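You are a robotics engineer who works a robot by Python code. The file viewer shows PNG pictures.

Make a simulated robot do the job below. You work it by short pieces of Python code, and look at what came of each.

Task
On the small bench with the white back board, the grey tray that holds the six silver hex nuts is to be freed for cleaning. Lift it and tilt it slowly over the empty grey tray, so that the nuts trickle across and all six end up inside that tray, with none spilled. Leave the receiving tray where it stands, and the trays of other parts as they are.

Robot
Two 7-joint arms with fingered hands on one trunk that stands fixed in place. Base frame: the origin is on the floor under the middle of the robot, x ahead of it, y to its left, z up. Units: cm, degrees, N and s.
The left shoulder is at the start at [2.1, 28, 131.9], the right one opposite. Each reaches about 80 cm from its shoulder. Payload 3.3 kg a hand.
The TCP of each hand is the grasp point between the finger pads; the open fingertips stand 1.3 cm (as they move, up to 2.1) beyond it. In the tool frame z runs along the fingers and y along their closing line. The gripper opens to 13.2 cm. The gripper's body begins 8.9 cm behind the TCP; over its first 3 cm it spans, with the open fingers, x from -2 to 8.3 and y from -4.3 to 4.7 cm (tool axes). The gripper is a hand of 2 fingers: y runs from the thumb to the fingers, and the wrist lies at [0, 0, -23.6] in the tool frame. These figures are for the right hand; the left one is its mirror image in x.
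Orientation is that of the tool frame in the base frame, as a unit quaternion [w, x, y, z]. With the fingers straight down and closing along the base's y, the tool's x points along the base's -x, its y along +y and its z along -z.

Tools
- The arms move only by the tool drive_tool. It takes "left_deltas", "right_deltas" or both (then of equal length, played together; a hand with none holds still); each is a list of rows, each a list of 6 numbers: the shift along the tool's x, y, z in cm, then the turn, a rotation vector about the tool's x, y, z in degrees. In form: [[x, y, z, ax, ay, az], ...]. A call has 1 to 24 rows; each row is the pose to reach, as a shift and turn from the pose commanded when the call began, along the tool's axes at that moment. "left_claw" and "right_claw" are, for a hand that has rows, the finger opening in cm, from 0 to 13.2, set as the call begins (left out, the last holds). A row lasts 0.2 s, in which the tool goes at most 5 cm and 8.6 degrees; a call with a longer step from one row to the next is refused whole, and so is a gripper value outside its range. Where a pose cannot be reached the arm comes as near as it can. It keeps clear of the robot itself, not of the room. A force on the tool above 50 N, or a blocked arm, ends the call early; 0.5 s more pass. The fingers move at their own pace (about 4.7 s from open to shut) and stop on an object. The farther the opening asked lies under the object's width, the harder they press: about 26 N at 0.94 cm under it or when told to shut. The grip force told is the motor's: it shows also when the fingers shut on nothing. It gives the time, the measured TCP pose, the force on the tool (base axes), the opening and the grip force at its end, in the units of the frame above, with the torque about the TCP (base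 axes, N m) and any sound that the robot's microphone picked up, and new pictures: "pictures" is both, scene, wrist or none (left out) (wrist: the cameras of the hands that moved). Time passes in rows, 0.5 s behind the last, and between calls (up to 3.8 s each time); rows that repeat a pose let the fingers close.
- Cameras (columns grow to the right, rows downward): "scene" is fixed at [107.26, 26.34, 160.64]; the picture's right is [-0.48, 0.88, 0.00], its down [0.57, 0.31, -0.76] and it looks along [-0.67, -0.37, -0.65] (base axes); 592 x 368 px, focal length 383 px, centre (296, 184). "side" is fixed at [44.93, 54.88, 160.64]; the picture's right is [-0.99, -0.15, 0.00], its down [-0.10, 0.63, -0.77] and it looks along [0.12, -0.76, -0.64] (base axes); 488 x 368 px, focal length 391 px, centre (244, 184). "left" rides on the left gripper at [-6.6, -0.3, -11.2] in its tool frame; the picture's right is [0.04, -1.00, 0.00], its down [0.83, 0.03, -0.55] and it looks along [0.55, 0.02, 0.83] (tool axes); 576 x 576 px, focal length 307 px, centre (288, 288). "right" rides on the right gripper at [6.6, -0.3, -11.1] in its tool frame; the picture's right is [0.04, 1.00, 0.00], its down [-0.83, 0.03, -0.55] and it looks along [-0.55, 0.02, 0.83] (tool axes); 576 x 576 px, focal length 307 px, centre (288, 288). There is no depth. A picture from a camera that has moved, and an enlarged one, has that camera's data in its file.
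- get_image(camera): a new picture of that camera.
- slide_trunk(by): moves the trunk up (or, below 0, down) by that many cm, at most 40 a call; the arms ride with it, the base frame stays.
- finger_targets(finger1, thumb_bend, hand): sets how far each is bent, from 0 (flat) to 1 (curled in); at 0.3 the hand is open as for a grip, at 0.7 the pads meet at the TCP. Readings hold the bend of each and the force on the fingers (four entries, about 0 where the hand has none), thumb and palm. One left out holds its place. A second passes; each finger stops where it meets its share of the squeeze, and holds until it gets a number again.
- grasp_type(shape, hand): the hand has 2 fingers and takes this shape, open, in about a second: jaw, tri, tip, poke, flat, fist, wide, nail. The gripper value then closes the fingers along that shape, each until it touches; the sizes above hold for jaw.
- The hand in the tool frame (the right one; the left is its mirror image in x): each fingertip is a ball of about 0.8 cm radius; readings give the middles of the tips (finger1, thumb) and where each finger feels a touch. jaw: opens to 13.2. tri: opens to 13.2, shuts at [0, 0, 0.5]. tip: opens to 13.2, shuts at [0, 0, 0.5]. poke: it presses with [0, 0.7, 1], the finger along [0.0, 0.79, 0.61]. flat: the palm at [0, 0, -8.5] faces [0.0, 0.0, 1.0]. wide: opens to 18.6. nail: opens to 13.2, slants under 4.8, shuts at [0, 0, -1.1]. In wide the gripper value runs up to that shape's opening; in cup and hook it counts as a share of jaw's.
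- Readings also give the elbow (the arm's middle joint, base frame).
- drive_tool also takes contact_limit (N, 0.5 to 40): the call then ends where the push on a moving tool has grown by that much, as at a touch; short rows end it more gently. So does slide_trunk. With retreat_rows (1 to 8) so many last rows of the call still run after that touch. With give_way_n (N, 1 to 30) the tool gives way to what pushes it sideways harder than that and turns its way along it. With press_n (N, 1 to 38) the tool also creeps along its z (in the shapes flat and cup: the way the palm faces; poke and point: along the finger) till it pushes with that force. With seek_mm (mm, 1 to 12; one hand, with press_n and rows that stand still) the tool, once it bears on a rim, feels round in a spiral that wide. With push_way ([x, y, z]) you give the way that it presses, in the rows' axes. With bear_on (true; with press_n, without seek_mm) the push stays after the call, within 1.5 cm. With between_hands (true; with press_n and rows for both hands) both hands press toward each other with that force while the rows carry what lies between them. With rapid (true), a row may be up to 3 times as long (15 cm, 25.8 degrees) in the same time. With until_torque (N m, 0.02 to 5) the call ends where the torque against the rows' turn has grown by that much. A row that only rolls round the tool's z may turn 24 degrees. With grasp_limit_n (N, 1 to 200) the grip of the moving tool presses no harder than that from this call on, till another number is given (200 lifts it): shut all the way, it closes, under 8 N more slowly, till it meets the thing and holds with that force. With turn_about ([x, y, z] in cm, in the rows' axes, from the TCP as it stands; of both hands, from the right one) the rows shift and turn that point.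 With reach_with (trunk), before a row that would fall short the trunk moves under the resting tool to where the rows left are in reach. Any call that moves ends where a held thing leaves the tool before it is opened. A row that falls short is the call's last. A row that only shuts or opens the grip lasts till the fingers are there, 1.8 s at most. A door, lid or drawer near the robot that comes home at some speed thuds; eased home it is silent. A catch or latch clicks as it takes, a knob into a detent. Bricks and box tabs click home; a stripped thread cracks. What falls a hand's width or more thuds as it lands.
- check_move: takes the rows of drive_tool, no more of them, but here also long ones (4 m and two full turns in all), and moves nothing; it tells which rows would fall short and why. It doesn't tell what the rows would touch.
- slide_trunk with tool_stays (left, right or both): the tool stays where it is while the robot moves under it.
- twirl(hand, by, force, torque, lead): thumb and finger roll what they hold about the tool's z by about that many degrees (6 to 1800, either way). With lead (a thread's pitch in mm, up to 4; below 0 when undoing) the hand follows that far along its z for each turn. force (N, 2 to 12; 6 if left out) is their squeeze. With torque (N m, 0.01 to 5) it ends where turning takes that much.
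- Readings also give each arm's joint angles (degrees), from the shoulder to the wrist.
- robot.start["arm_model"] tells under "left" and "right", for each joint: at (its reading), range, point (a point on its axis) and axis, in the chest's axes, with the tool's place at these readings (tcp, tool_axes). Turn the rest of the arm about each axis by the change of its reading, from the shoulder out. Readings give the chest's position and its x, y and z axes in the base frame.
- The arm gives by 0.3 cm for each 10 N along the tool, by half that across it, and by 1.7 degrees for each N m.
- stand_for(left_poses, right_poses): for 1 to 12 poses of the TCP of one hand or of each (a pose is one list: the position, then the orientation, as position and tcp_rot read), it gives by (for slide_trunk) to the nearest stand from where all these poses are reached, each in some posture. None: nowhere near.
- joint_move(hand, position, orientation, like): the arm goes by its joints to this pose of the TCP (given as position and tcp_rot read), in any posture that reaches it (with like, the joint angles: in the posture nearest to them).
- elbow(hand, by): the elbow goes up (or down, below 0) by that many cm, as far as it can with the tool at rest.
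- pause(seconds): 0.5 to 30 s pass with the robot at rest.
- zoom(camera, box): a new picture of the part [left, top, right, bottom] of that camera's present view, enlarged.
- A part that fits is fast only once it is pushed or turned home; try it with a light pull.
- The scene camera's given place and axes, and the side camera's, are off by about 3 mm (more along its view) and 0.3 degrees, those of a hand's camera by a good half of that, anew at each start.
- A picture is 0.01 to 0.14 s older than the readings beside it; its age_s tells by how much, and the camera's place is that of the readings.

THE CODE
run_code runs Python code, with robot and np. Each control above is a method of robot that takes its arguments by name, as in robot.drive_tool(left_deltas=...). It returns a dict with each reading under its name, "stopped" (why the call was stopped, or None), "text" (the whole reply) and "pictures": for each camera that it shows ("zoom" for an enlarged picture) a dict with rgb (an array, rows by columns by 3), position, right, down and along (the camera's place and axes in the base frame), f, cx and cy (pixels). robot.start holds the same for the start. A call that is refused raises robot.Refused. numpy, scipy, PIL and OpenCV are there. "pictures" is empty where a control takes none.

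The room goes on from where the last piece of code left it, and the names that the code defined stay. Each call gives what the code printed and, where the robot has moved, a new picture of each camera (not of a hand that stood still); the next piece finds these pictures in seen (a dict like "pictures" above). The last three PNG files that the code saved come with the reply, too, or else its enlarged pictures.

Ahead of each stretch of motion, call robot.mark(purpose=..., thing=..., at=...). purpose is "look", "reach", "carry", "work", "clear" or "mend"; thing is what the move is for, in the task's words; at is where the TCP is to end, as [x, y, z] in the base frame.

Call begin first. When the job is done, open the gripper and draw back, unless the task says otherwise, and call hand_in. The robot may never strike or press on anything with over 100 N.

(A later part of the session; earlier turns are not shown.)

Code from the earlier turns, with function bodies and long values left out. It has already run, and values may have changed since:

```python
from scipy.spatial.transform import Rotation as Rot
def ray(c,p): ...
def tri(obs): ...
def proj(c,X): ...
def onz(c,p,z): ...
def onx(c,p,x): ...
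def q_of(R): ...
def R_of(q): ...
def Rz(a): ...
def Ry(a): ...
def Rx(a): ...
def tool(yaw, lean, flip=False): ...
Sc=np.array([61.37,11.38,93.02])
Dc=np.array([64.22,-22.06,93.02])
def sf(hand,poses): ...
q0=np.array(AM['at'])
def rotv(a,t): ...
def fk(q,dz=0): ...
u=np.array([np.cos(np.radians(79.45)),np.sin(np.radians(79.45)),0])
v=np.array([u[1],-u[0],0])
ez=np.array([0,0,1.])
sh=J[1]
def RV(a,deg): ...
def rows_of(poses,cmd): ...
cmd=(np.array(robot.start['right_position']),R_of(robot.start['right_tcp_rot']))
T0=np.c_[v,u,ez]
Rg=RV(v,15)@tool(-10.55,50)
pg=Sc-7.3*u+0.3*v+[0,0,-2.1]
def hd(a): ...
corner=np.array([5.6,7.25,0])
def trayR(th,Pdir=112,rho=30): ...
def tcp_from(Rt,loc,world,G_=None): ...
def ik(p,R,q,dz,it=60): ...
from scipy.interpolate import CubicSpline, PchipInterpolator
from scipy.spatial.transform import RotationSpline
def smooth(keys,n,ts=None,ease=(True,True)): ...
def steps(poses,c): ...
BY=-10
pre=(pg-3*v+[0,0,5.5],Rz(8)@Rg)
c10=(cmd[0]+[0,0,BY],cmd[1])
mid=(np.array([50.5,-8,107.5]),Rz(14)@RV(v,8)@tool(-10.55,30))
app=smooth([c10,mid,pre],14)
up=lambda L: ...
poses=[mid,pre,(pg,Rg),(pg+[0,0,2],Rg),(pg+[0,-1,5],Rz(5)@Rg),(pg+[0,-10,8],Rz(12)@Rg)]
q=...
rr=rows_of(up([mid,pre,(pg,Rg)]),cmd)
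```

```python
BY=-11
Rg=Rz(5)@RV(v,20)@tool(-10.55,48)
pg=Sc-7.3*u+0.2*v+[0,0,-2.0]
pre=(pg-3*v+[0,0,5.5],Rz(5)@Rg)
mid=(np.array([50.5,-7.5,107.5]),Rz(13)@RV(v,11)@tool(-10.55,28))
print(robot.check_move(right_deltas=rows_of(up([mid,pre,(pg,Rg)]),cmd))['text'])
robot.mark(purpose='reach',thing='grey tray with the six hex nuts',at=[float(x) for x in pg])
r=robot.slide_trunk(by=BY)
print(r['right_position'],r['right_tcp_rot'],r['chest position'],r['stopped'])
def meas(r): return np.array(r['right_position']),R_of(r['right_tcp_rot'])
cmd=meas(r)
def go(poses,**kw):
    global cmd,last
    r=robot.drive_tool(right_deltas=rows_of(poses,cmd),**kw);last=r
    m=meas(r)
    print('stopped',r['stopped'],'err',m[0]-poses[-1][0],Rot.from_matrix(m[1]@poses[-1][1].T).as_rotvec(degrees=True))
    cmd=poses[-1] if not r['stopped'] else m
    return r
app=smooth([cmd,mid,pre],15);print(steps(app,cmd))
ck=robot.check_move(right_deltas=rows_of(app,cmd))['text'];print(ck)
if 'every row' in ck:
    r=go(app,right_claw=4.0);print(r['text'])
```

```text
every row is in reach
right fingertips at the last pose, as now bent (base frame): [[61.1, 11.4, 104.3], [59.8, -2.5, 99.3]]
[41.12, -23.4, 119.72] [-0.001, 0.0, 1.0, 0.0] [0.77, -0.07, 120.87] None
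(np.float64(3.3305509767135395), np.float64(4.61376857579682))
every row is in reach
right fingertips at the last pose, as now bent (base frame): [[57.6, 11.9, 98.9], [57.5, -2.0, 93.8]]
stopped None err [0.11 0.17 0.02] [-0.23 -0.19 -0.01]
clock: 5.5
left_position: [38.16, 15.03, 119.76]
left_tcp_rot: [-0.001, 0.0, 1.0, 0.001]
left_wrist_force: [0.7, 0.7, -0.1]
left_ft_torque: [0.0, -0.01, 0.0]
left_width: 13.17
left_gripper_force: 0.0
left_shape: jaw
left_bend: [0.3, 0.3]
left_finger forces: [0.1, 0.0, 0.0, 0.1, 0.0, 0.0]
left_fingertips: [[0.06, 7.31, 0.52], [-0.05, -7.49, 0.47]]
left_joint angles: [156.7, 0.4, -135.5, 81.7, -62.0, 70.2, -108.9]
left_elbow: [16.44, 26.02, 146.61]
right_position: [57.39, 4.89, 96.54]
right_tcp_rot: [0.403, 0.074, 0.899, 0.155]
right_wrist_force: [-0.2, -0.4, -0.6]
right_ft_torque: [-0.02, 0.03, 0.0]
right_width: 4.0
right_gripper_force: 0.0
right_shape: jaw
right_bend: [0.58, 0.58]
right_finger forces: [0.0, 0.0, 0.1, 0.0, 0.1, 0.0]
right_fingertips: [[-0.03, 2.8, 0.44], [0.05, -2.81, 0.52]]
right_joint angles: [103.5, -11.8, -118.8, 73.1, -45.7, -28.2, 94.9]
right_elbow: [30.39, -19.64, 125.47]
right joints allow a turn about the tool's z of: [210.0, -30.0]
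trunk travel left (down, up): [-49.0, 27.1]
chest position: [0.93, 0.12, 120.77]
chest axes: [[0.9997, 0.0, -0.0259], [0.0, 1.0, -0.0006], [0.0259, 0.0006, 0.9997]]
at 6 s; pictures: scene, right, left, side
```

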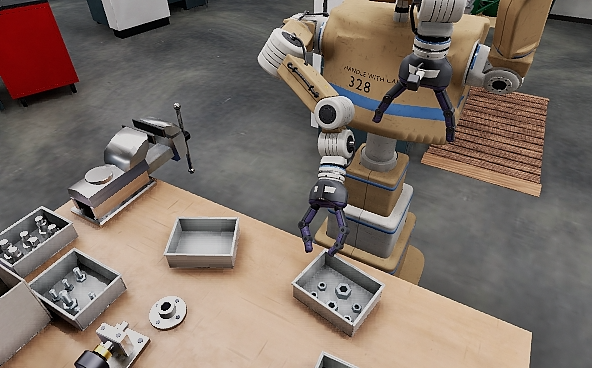

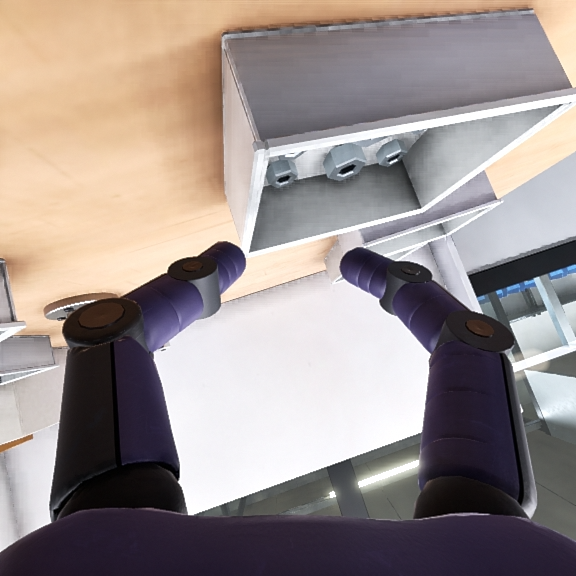

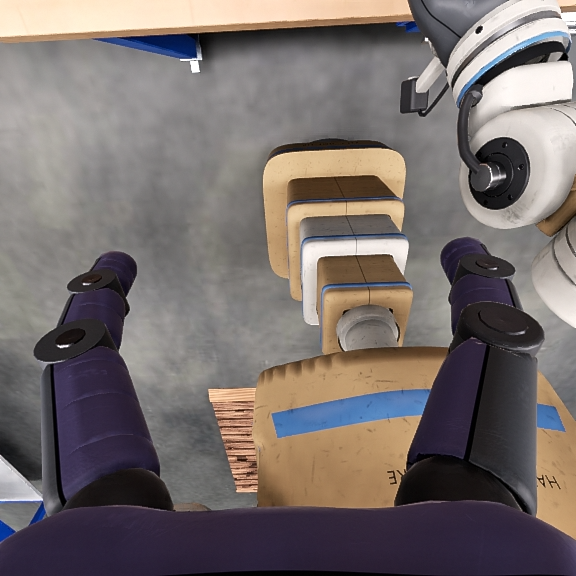

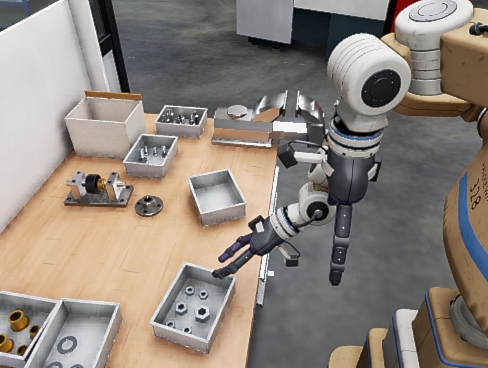

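```python
import cv2
from PIL import Image
def tray_pts(hv=6.03,hu=7.65,bv=5.75,bu=7.4,h=4.95):
    top=np.array([[-hv,-hu,0],[-hv,hu,0],[hv,hu,0],[hv,-hu,0]]);bot=np.array([[-bv,-bu,-h],[-bv,bu,-h],[bv,bu,-h],[bv,-bu,-h]])
    return np.r_[top,bot]
TP=tray_pts()
ED=[(0,1),(1,2),(2,3),(3,0),(4,5),(5,6),(6,7),(7,4),(0,4),(1,5),(2,6),(3,7)]
def overlay(c,pose,fn,sc=2):
    im=cv2.resize(np.ascontiguousarray(c['rgb']),None,fx=sc,fy=sc,interpolation=cv2.INTER_CUBIC)
    px=proj(c,TP@pose[1].T+pose[0])*sc
    for a,b in ED: cv2.line(im,tuple(int(x) for x in px[a]),tuple(int(x) for x in px[b]),(255,0,0),1)
    Image.fromarray(im).save(fn)
overlay(seen['right'],(Sc,T0),'o1.png')
z=robot.zoom(camera='scene',box=[270,175,390,300])['pictures']['zoom']
Image.fromarray(z['rgb']).resize((1184,736)).save('o2.png')
pm,Rm=meas(last);c=seen['right']
for p,x in [((100,318),1.25),((191,265),1.05),((229,258),0),((480,329),1.25),((410,270),1.05),((358,266),0)]:
    o,d=ray(c,p);o=Rm.T@(o-pm);d=Rm.T@d;print(o+d*(x-o[0])/d[0])
G=(T0.T@(pg-Sc),T0.T@Rg)
poses=[(pg,Rg),(pg+[0,0,2],Rg),(pg+[0,-1,5],Rz(3)@Rg),(pg+[0,-10,8],Rz(10)@Rg)]
poses.append(tcp_from(trayR(0,85,26),np.zeros(3),Dc+[0,0,8]))
for th,Pd,off,o2,z_ in [(20,88,5,3,101),(40,94,3,1,99.5),(60,102,0,1,97.5),(80,112,-2,1,95.5),(100,120,-2,2,94),(120,125,-2,2,93),(140,128,-2,2,93),(155,130,-2,2,93),(165,130,-2,2,93)]:
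    poses.append(tcp_from(trayR(th,Pd,26),corner,np.r_[Dc[:2],z_]+off*hd(117.6)+o2*hd(27.6)))
print(robot.check_move(right_deltas=rows_of(poses,cmd))['text'])
```

```text
[ 1.25 -5.06 -4.83]
[ 1.05 -3.57 -1.5 ]
[ 0.  -2.7  1.1]
[ 1.25  5.12 -4.81]
[ 1.05  4.43 -1.31]
[0.   3.07 0.77]
right hand would fall short: row 14 (row 14: the arm would meet the robot's body; short by 0.5 cm and 2.0 degrees; another posture of the arm reaches the last pose; with reach_with the robot looks for a place from which the rows are in reach)
right fingertips at the last pose, as now bent (base frame): [[59.3, -13.3, 97.8], [58.9, -8.6, 100.8]]
at 6 s; pictures: scene, side, o1.png, o2.png
```

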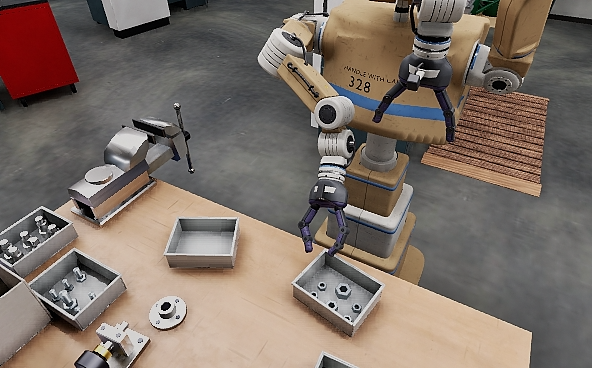

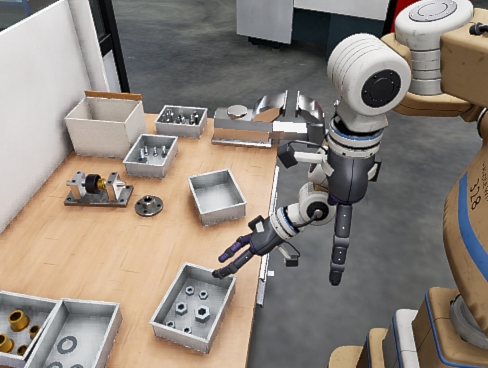

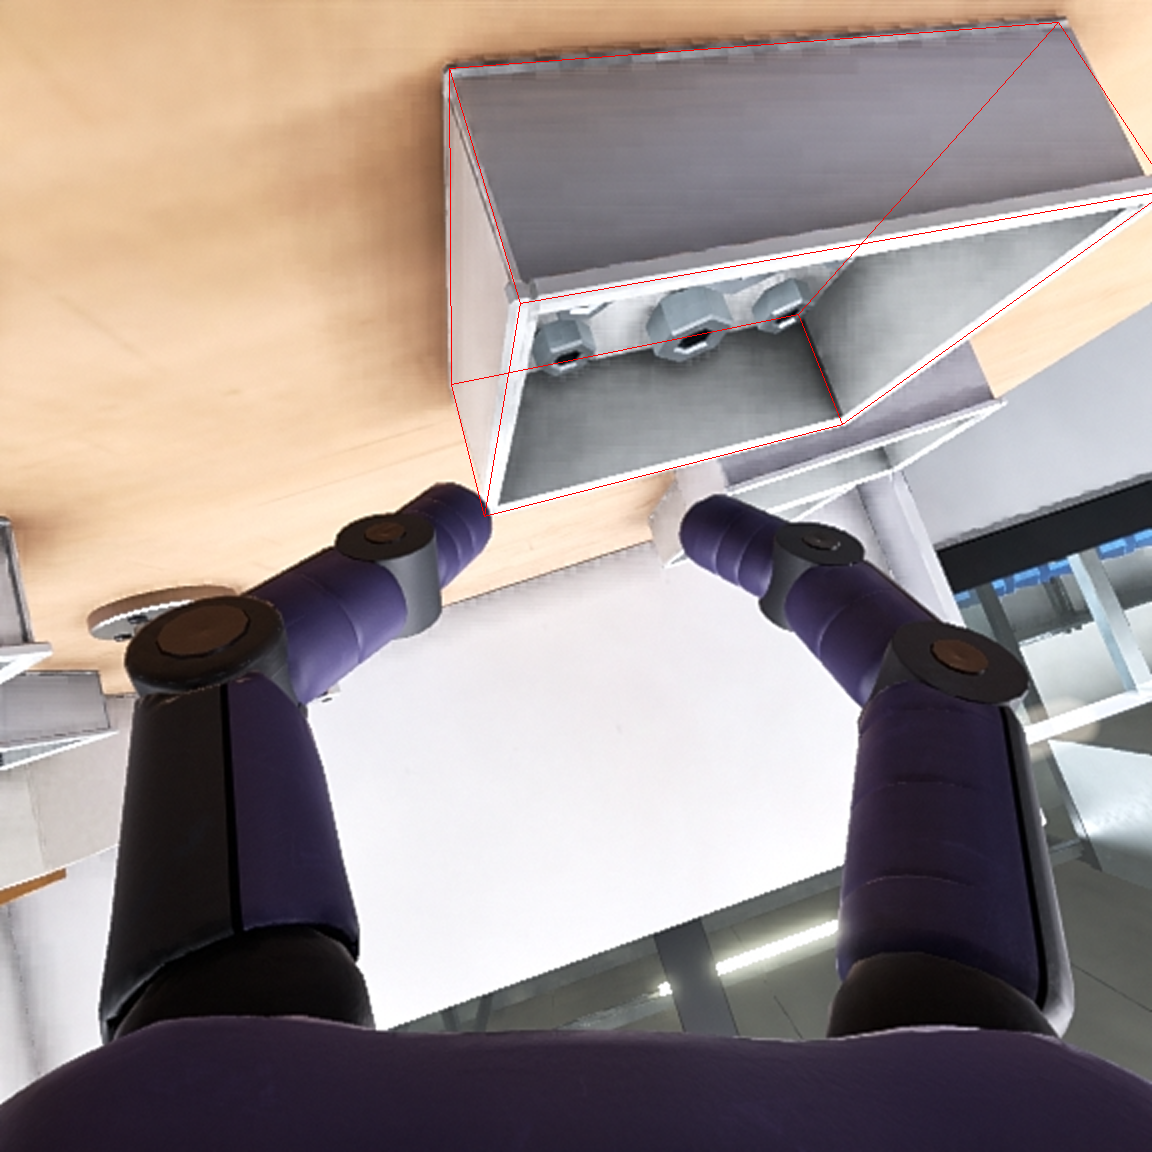

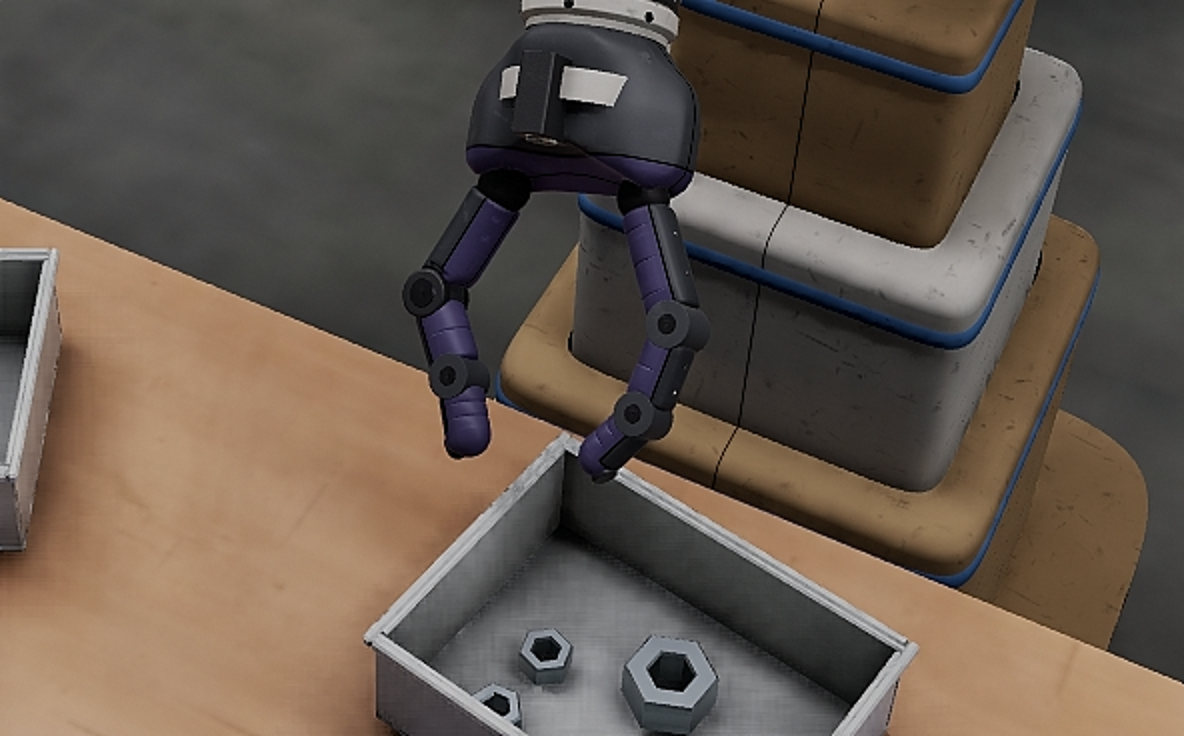

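```python
pg=Sc-7.48*u+0.2*v+[0,0,-2.0]
robot.mark(purpose='reach',thing='grey tray with the six hex nuts',at=[float(x) for x in pg])
path=smooth([cmd,(pg-1.0*v+[0,0.1,2.4],Rz(2)@Rg),(pg,Rg)],6)
ck=robot.check_move(right_deltas=rows_of(path,cmd))['text'];print(ck)
if 'every row' in ck:
    r=go(path,right_claw=2.8)
    F0=np.array(r['right_wrist_force']);print(F0,r['right_ft_torque'],r['right_finger forces'])
    if not r['stopped']:
        r=go([cmd],right_claw=0)
def rt(r): print('\n'.join(l for l in r['text'].split('\n') if not l.startswith('left')))
rt(r)
```

```text
every row is in reach
right fingertips at the last pose, as now bent (base frame): [[60.7, 6.8, 91.8], [60.2, 1.5, 89.9]]
stopped None err [-0.2   0.17  0.31] [-0.07 -0.15  0.09]
[ 1.   0.4 -0.5] [-0.02, 0.01, 0.0] [0.0, 0.1, 0.0, 0.0, 0.1, 0.1]
stopped None err [-0.08  0.01  0.19] [-0.12 -0.17  0.19]
clock: 9.6
right_position: [60.12, 4.0, 91.21]
right_tcp_rot: [0.409, 0.112, 0.895, 0.139]
right_wrist_force: [0.9, -0.5, 0.7]
right_mean force: [-0.05, -0.14, -0.01]
right_ft_torque: [-0.06, 0.03, -0.03]
right_width: 0.23
right_gripper_force: 26.3
right_shape: jaw
right_bend: [0.71, 0.68]
right_finger forces: [19.6, 0.1, 0.0, 0.0, 20.0, 0.0]
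right_fingertips: [[-0.05, 0.56, 0.34], [-0.02, -0.89, 0.31]]
right_touch: [[-0.14, -0.02, 0.36], [0.06, -0.44, 0.52]]
right_joint angles: [91.0, -14.1, -116.7, 57.6, -42.1, -31.9, 84.5]
right_elbow: [30.2, -18.3, 119.15]
right joints allow a turn about the tool's z of: [200.0, -20.0]
trunk travel left (down, up): [-49.0, 27.1]
chest position: [0.98, 0.16, 120.72]
chest axes: [[0.9996, 0.0, -0.0265], [0.0, 1.0, -0.0006], [0.0265, 0.0006, 0.9996]]
at 10 s; pictures: scene, right, side
```

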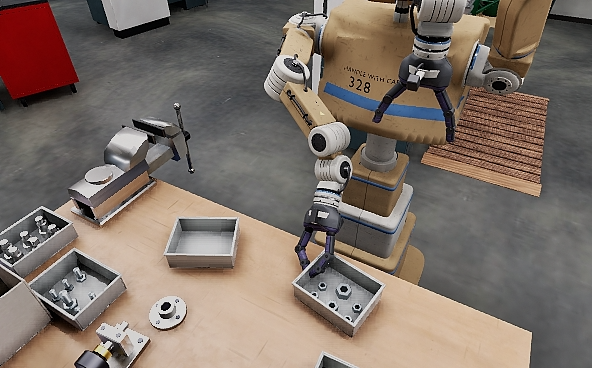

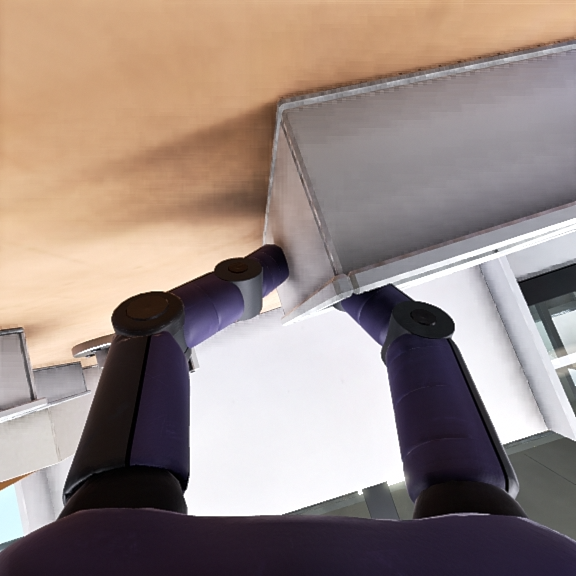

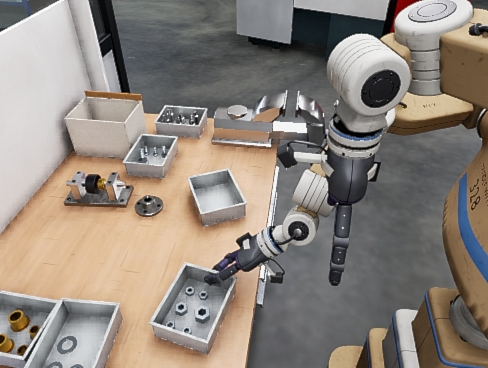

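```python
Ggrasp=(T0.T@(meas(last)[0]-Sc),T0.T@meas(last)[1])
lift=(pg+[0,-0.5,5],Rz(1)@Rg)
robot.mark(purpose='carry',thing='grey tray with the six hex nuts',at=[float(x) for x in lift[0]])
path=smooth([cmd,(pg+[0,0,2.5],Rg),lift],8)
r=go(path);rt(r)
def tray_from_tcp(m,G_):
    Rt=m[1]@G_[1].T;return m[0]-Rt@G_[0],Rt
tp=tray_from_tcp(meas(r),Ggrasp)
za=robot.zoom(camera='scene',box=[280,220,410,340])['pictures']['zoom'];overlay(za,tp,'o1.png')
zb=robot.zoom(camera='side',box=[135,230,255,355])['pictures']['zoom'];overlay(zb,tp,'o2.png')
```

```text
stopped None err [-0.05 -0.06  0.13] [-0.29  0.27 -0.31]
clock: 11.7
right_position: [60.15, 3.43, 96.15]
right_tcp_rot: [0.405, 0.108, 0.897, 0.139]
right_wrist_force: [0.3, 0.0, -2.8]
right_ft_torque: [-0.15, 0.01, -0.03]
right_width: 0.0
right_gripper_force: 25.9
right_shape: jaw
right_bend: [0.7, 0.69]
right_finger forces: [27.9, 0.0, 0.0, 0.1, 27.2, 0.0]
right_fingertips: [[-0.03, 0.77, 0.57], [0.07, -0.63, 0.23]]
right_touch: [[-0.11, 0.32, 0.36], [0.25, -0.35, 0.57]]
right_joint angles: [97.2, -10.8, -110.9, 63.4, -48.7, -30.6, 85.5]
right_elbow: [30.42, -20.01, 122.6]
right joints allow a turn about the tool's z of: [200.0, -40.0]
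trunk travel left (down, up): [-49.0, 27.1]
chest position: [0.98, 0.17, 120.72]
chest axes: [[0.9996, 0.0, -0.0266], [0.0, 1.0, -0.0007], [0.0266, 0.0007, 0.9996]]
at 12 s; pictures: scene, right, side, o1.png, o2.png
```

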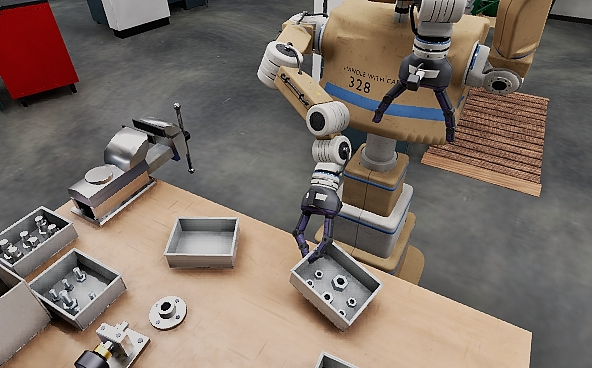

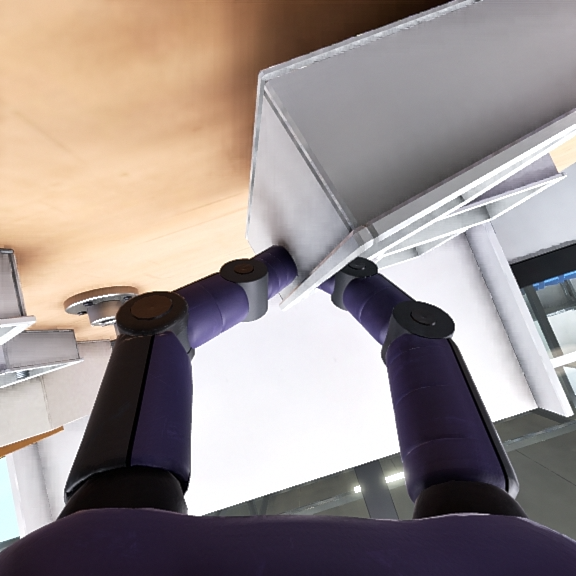

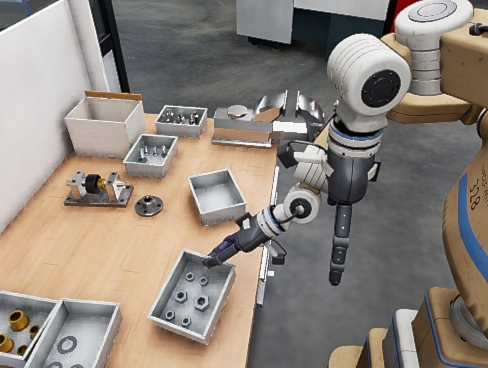

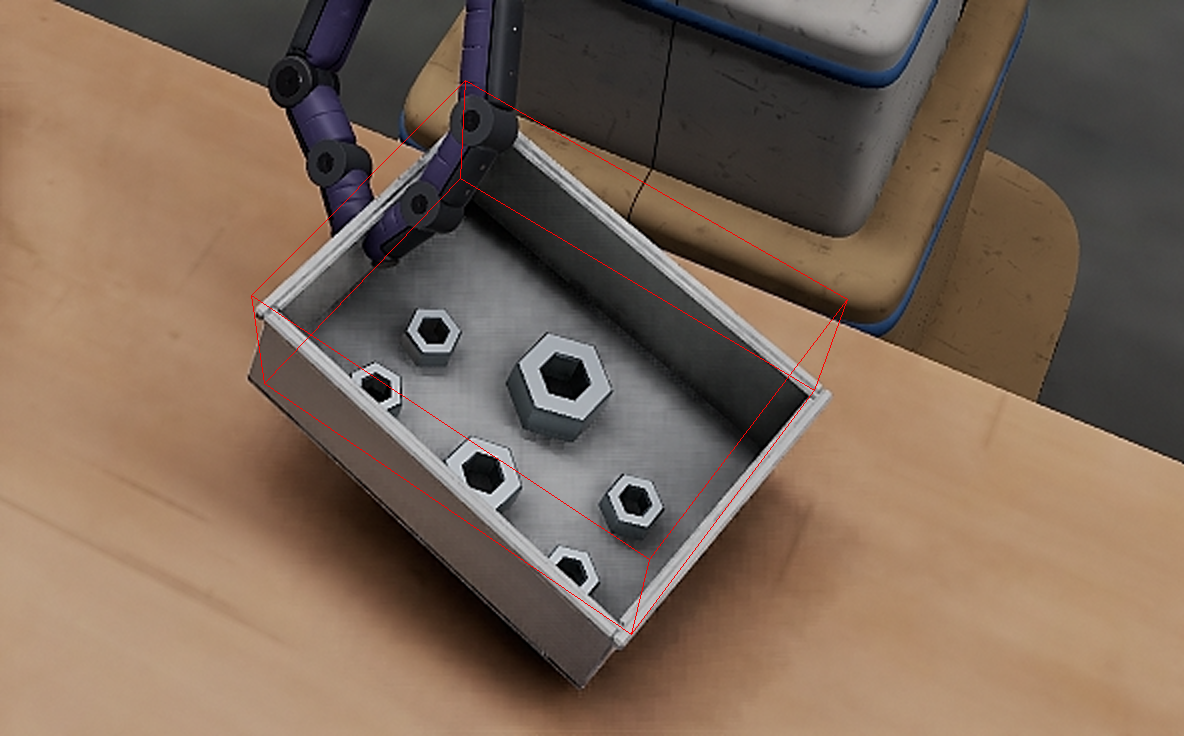

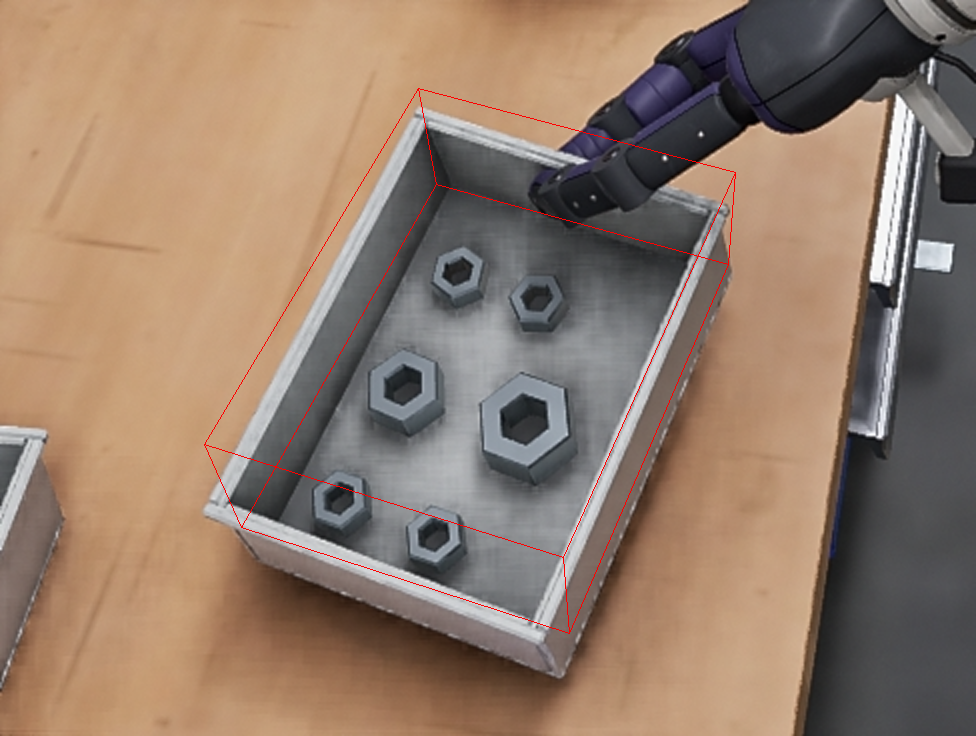

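```python
from scipy.optimize import least_squares
def fit(obs,init):
    def f(x):
        R=Rot.from_rotvec(x[3:]).as_matrix()@init[1];p=init[0]+x[:3];out=[]
        for c,i,px in obs:
            o,d=ray(c,px);X=p+R@TP[i]-o;out.append(X-d*(X@d))
        return np.concatenate(out)
    s=least_squares(f,np.zeros(6));x=s.x
    pose=(init[0]+x[:3],Rot.from_rotvec(x[3:]).as_matrix()@init[1])
    print('res',np.linalg.norm(s.fun.reshape(-1,3),axis=1))
    return pose
def report(pose):
    m=meas(last);G_=(pose[1].T@(m[0]-pose[0]),pose[1].T@m[1])
    print('corners\n',TP@pose[1].T+pose[0])
    g=pose[1].T@[0,0,-1.];print('tilt',np.degrees(np.arccos(-g[2])).round(1),'rho',np.degrees(np.arctan2(g[0],g[1])).round(1),'P',np.degrees(np.arctan2(pose[1][1,2],pose[1][0,2])).round(1))
    print('tcp in tray',G_[0],'turn since grasp',Rot.from_matrix(G_[1]@Ggrasp[1].T).as_rotvec(degrees=True),'closing line',G_[1][:,1])
    print('tips in tray',np.array(last['right_fingertips'])@G_[1].T+G_[0])
    return G_
h=lambda x,y:(x/2,y/2)
c=seen['right']
pose=fit([(za,3,h(255,311)),(za,2,h(622,645)),(za,1,h(831,394)),(za,6,h(581,690)),(za,7,h(248,378)),(zb,3,h(417,109)),(zb,0,h(729,208)),(zb,1,h(543,640)),(zb,2,h(204,511)),(zb,5,h(561,678)),(c,4,(261,70)),(c,0,(365,238)),(c,3,(282,307))],tp)
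G1=report(pose);print(Ggrasp[0])
```

```text
res [0.17 0.04 0.09 0.07 0.13 0.08 0.02 0.09 0.14 0.12 0.04 0.04 0.08]
corners
 [[54.18  5.25 97.19]
 [57.55 19.81 93.88]
 [69.3  17.07 93.83]
 [65.93  2.52 97.15]
 [54.25  4.39 92.31]
 [57.51 18.46 89.1 ]
 [68.71 15.86 89.05]
 [65.45  1.78 92.26]]
tilt 12.5 rho 1.0 P 75.9
tcp in tray [ 0.2  -7.84 -1.09] turn since grasp [12.26 -0.16  3.05] closing line [-0.13  0.84  0.53]
tips in tray [[ 0.52 -6.95 -0.97]
 [ 0.4  -8.24 -1.59]]
[ 0.12 -7.48 -1.81]
at 12 s; pictures: none, as the robot has not moved
```

```python
g=robot.get_image(camera='right');print(g['text'][:300])
a=g['pictures']['right']
def flow(a,b,pts):
    A=cv2.cvtColor(np.ascontiguousarray(a['rgb']),cv2.COLOR_RGB2GRAY);B=cv2.cvtColor(np.ascontiguousarray(b['rgb']),cv2.COLOR_RGB2GRAY)
    p=np.float32(pts).reshape(-1,1,2);n,s,e=cv2.calcOpticalFlowPyrLK(A,B,p,None,winSize=(21,21),maxLevel=2);return (n-p).reshape(-1,2)
ref=seen['right']
print(flow(ref,a,[(265,78),(362,236),(285,300)]))
zc=robot.zoom(camera='right',box=[220,190,400,340])['pictures']['zoom']
zd=robot.zoom(camera='scene',box=[285,232,345,280])['pictures']['zoom']
```

```text
taken
[[-0.01 -0.01]
 [ 0.01 -0.03]
 [ 0.02 -0.06]]
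at 12 s; pictures: 169_zoom.png, 170_zoom.png
```

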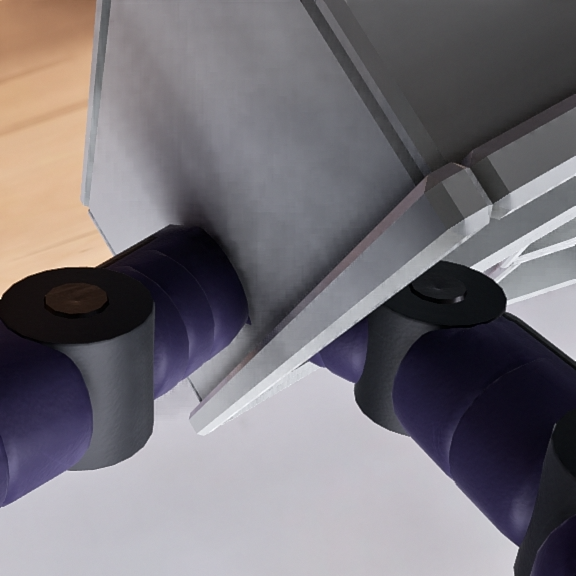

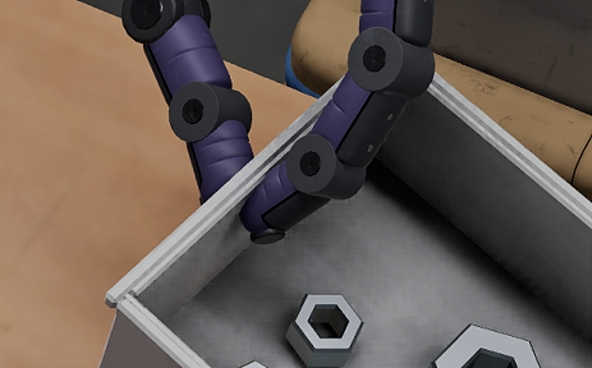

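```python
r=robot.pause(seconds=1.5);last=r;rt(r)
a=robot.get_image(camera='right')['pictures']['right']
print(flow(ref,a,[(265,78),(362,236),(285,300)]))
```

```text
clock: 13.2
right_position: [60.14, 3.45, 96.12]
right_tcp_rot: [0.405, 0.108, 0.897, 0.139]
right_wrist_force: [-0.4, 0.1, -3.2]
right_mean force: [0.25, 0.08, -3.07]
right_ft_torque: [-0.2, 0.08, 0.0]
right_width: 0.0
right_gripper_force: 26.8
right_shape: jaw
right_bend: [0.7, 0.69]
right_finger forces: [28.1, 0.0, 0.1, 0.0, 27.4, 0.0]
right_fingertips: [[-0.03, 0.77, 0.57], [0.07, -0.63, 0.23]]
right_touch: [[-0.18, 0.3, 0.48], [0.24, -0.29, 0.66]]
right_joint angles: [97.2, -10.8, -110.9, 63.4, -48.7, -30.6, 85.5]
right_elbow: [30.5, -19.88, 122.34]
trunk travel left (down, up): [-49.0, 27.1]
chest position: [0.99, 0.17, 120.72]
chest axes: [[0.9996, 0.0, -0.0266], [0.0, 1.0, -0.0006], [0.0266, 0.0006, 0.9996]]
[[-2.75  0.38]
 [-3.64 -0.02]
 [ 0.09 -0.24]]
at 13 s; pictures: scene, side
```

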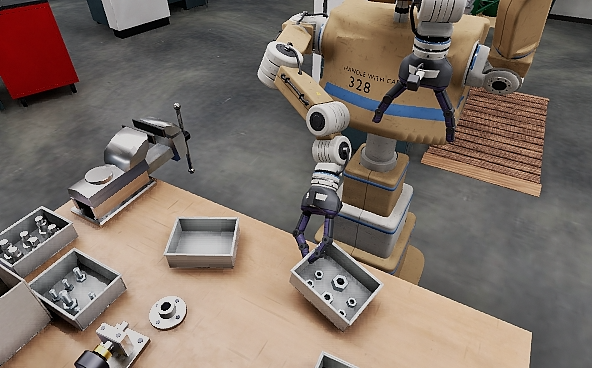

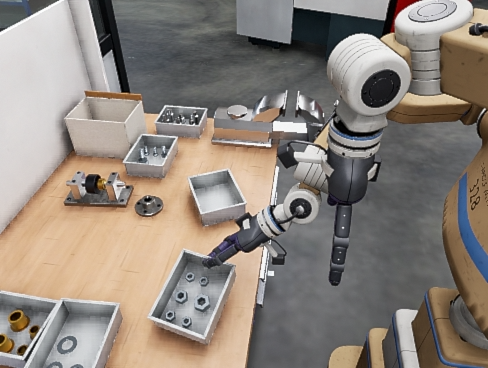

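```python
ref=a
tgt=(cmd[0]+[0,-0.8,1.5],RV(pose[1][:,0],10)@cmd[1])
robot.mark(purpose='carry',thing='grey tray with the six hex nuts',at=[float(x) for x in tgt[0]])
r=go(smooth([cmd,tgt],5),pictures='wrist');rt(r)
a=r['pictures']['right'];print(flow(ref,a,[(262,78),(358,236),(285,300)]))
tp=tray_from_tcp(meas(r),G1)
za=robot.zoom(camera='scene',box=[280,215,410,335])['pictures']['zoom'];overlay(za,tp,'o1.png')
zb=robot.zoom(camera='side',box=[135,225,255,350])['pictures']['zoom'];overlay(zb,tp,'o2.png')
zc=robot.zoom(camera='right',box=[220,190,400,340])['pictures']['zoom'];Image.fromarray(zc['rgb']).save('o3.png')
```

```text
stopped None err [-0.13 -0.01  0.22] [-0.06  0.14 -0.14]
clock: 14.8
right_position: [60.07, 2.68, 97.74]
right_tcp_rot: [0.413, 0.139, 0.873, 0.219]
right_wrist_force: [0.5, -0.1, -3.3]
right_ft_torque: [-0.23, 0.1, -0.01]
right_width: 0.0
right_gripper_force: 26.1
right_shape: jaw
right_bend: [0.7, 0.69]
right_finger forces: [28.4, 0.0, 0.0, 0.1, 28.2, 0.0]
right_fingertips: [[-0.03, 0.77, 0.57], [0.04, -0.7, 0.31]]
right_touch: [[-0.08, 0.28, 0.31], [0.26, -0.28, 0.63]]
right_joint angles: [98.1, -2.1, -112.1, 75.8, -39.0, -35.8, 89.6]
right_elbow: [31.48, -24.47, 123.28]
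right joints allow a turn about the tool's z of: [210.0, -80.0]
trunk travel left (down, up): [-49.0, 27.1]
chest position: [0.98, 0.14, 120.78]
chest axes: [[0.9996, 0.0, -0.0265], [0.0, 1.0, -0.0004], [0.0265, 0.0004, 0.9996]]
[[15.32 -7.99]
 [-4.08 -1.49]
 [ 0.58 -0.62]]
at 15 s; pictures: scene, right, side, o1.png, o2.png, o3.png
```

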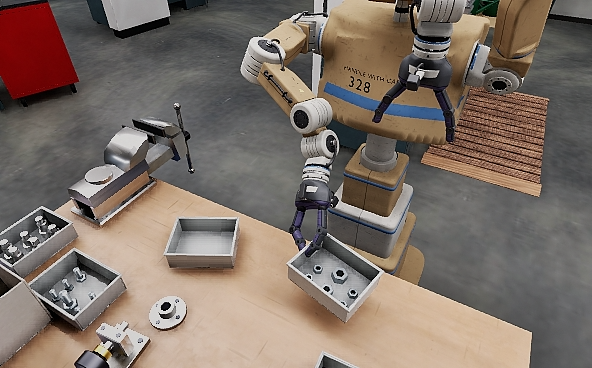

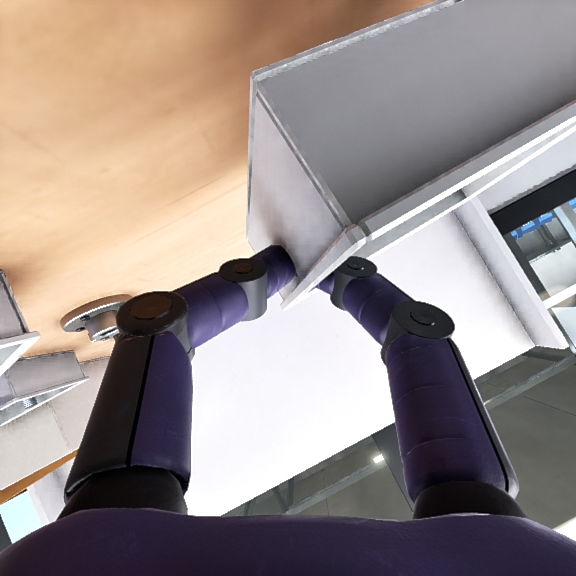

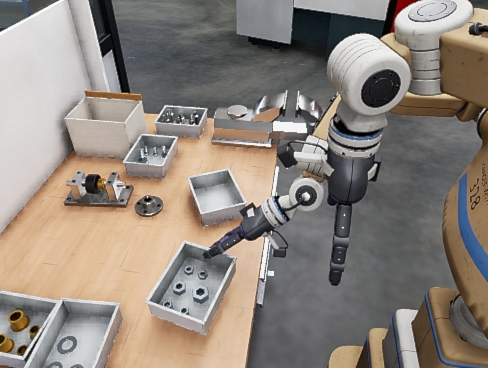

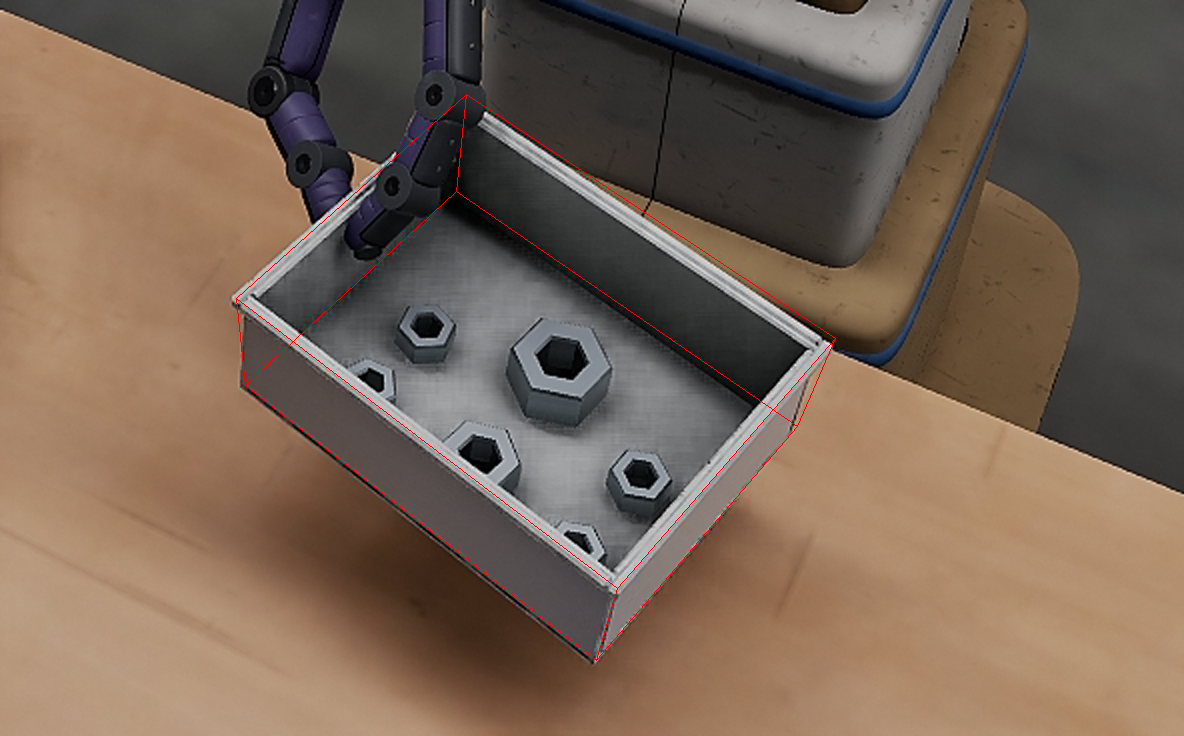

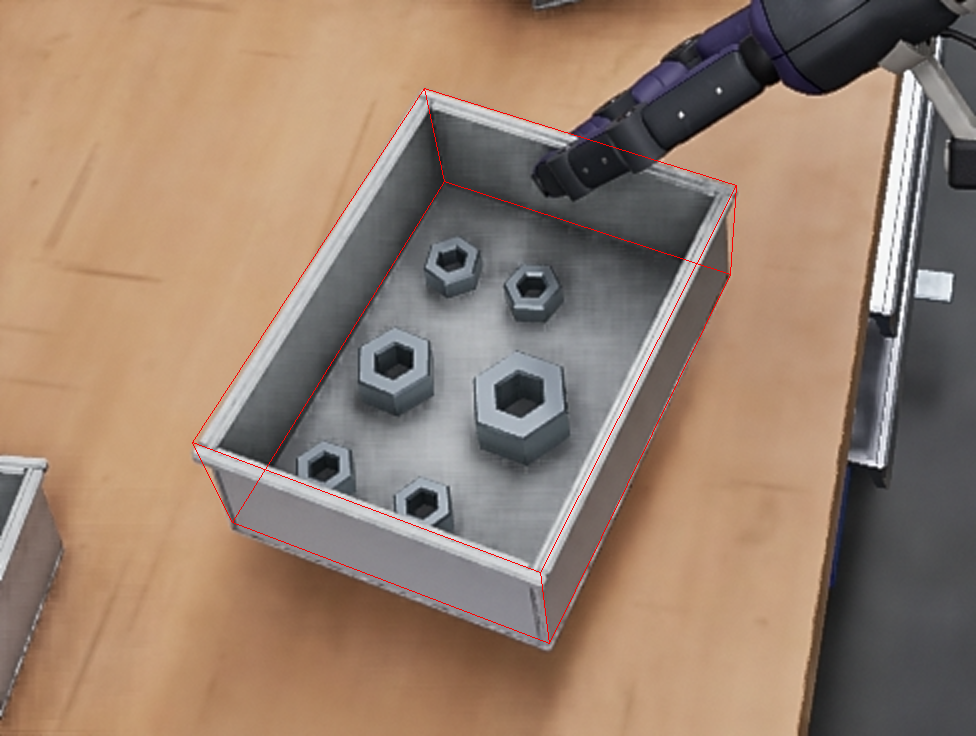

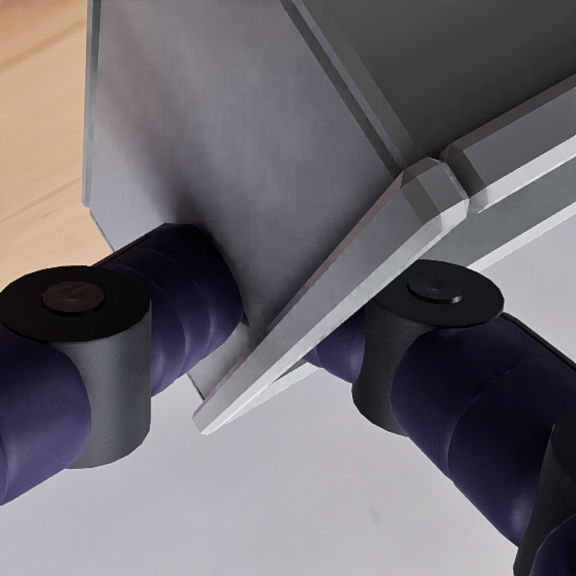

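```python
c=seen['right']
pose=fit([(za,3,h(232,301)),(za,2,h(615,591)),(za,1,h(834,345)),(za,6,h(594,664)),(za,7,h(240,386)),(zb,3,h(424,89)),(zb,0,h(738,189)),(zb,1,h(541,581)),(zb,2,h(192,451)),(zb,5,h(548,652)),(c,4,(252,72)),(c,0,(357,236)),(c,3,(282,306))],tp)
G1=report(pose)
A_=hd(27.6);B_=hd(117.6);TD=np.c_[A_,B_,ez]
def clearance(pose):
    # least distance from the held tray's box to the receiving rim
    rim=np.concatenate([np.linspace(TP[i],TP[(i+1)%4],40) for i in range(4)])*[0.955,0.965,1]@TD.T+Dc
    l=(rim-pose[0])@pose[1];d=np.abs(l-[0,0,-2.5])-[6.03,7.65,2.5]
    return float((np.linalg.norm(np.maximum(d,0),axis=1)+np.minimum(d.max(1),0)).min()-0.27)
over=tcp_from(trayR(3,85,26),np.zeros(3),Dc+[0,0,8.3]-0.5*A_,G1)
keys=[cmd,(np.array([61,-7,100.3]),Rz(7)@cmd[1]),over]
path=smooth(keys,16);print(steps(path,cmd),over[0],min(clearance(tray_from_tcp(p,G1)) for p in path))
ck=robot.check_move(right_deltas=rows_of(path,cmd))['text'];print(ck)
if 'every row' in ck and min(clearance(tray_from_tcp(p,G1)) for p in path)>1.8:
    robot.mark(purpose='carry',thing='grey tray with the six hex nuts',at=[float(x) for x in over[0]])
    r=go(path,pictures='wrist');rt(r)
    print(flow(a,r['pictures']['right'],[(354,235),(285,300)]))
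```

```text
res [0.13 0.07 0.1  0.07 0.14 0.09 0.07 0.06 0.13 0.15 0.07 0.03 0.18]
corners
 [[54.06  4.25 98.48]
 [57.46 19.15 97.74]
 [69.22 16.46 97.88]
 [65.81  1.57 98.62]
 [54.39  4.18 93.53]
 [57.68 18.59 92.81]
 [68.89 16.04 92.95]
 [65.6   1.63 93.66]]
tilt 2.9 rho -13.3 P 90.4
tcp in tray [ 0.17 -7.8  -0.82] turn since grasp [12.78  0.57  2.89] closing line [-0.13  0.83  0.54]
tips in tray [[ 0.49 -6.91 -0.7 ]
 [ 0.45 -8.23 -1.4 ]]
(np.float64(2.6267746235845184), np.float64(3.2252947674777848)) [ 66.73 -29.55 100.86] 2.5502042297436893
every row is in reach
right fingertips at the last pose, as now bent (base frame): [[66.6, -28.5, 101.0], [67.0, -29.8, 100.5]]
stopped None err [-0.26  0.03  0.32] [ 0.09 -0.17 -0.08]
clock: 19.1
right_position: [66.47, -29.52, 101.18]
right_tcp_rot: [0.318, -0.117, 0.882, 0.327]
right_wrist_force: [0.2, 0.3, -3.2]
right_ft_torque: [-0.19, -0.08, -0.03]
right_width: 0.0
right_gripper_force: 26.8
right_shape: jaw
right_bend: [0.71, 0.69]
right_finger forces: [31.1, 0.0, 0.1, 0.0, 30.8, 0.0]
right_fingertips: [[0.08, 0.6, 0.65], [0.04, -0.7, 0.31]]
right_touch: [[-0.02, 0.29, 0.32], [0.18, -0.45, 0.56]]
right_joint angles: [96.3, 32.0, -124.3, 36.1, -7.0, 52.4, 38.5]
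right_elbow: [28.33, -41.44, 121.25]
right joints allow a turn about the tool's z of: [160.0, -250.0]
trunk travel left (down, up): [-49.0, 27.1]
chest position: [1.15, -0.09, 120.69]
chest axes: [[0.9996, 0.0001, -0.0268], [0.0, 1.0, 0.0014], [0.0268, -0.0014, 0.9996]]
[[-13.49   3.16]
 [  0.35  -0.71]]
at 19 s; pictures: scene, right, side
```

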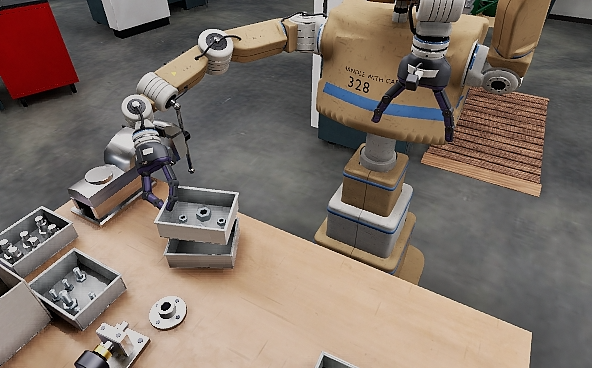

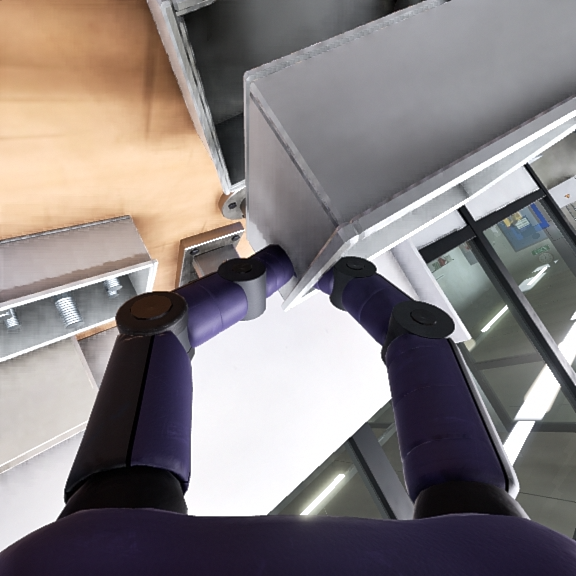

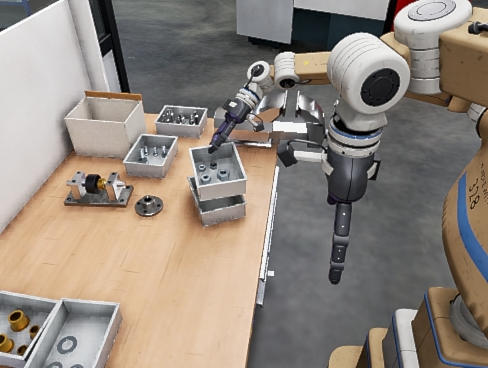

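```python
def looks(G_,bs=[135,170,255,280],bd=[165,125,270,230]):
    global za,zb,zc,tp
    tp=tray_from_tcp(meas(last),G_)
    za=robot.zoom(camera='scene',box=bs)['pictures']['zoom'];overlay(za,tp,'o1.png')
    zb=robot.zoom(camera='side',box=bd)['pictures']['zoom'];overlay(zb,tp,'o2.png')
    zc=robot.zoom(camera='right',box=[220,190,400,340])['pictures']['zoom'];Image.fromarray(zc['rgb']).save('o3.png')
looks(G1)
```

```text
at 19 s; pictures: o1.png, o2.png, o3.png
```

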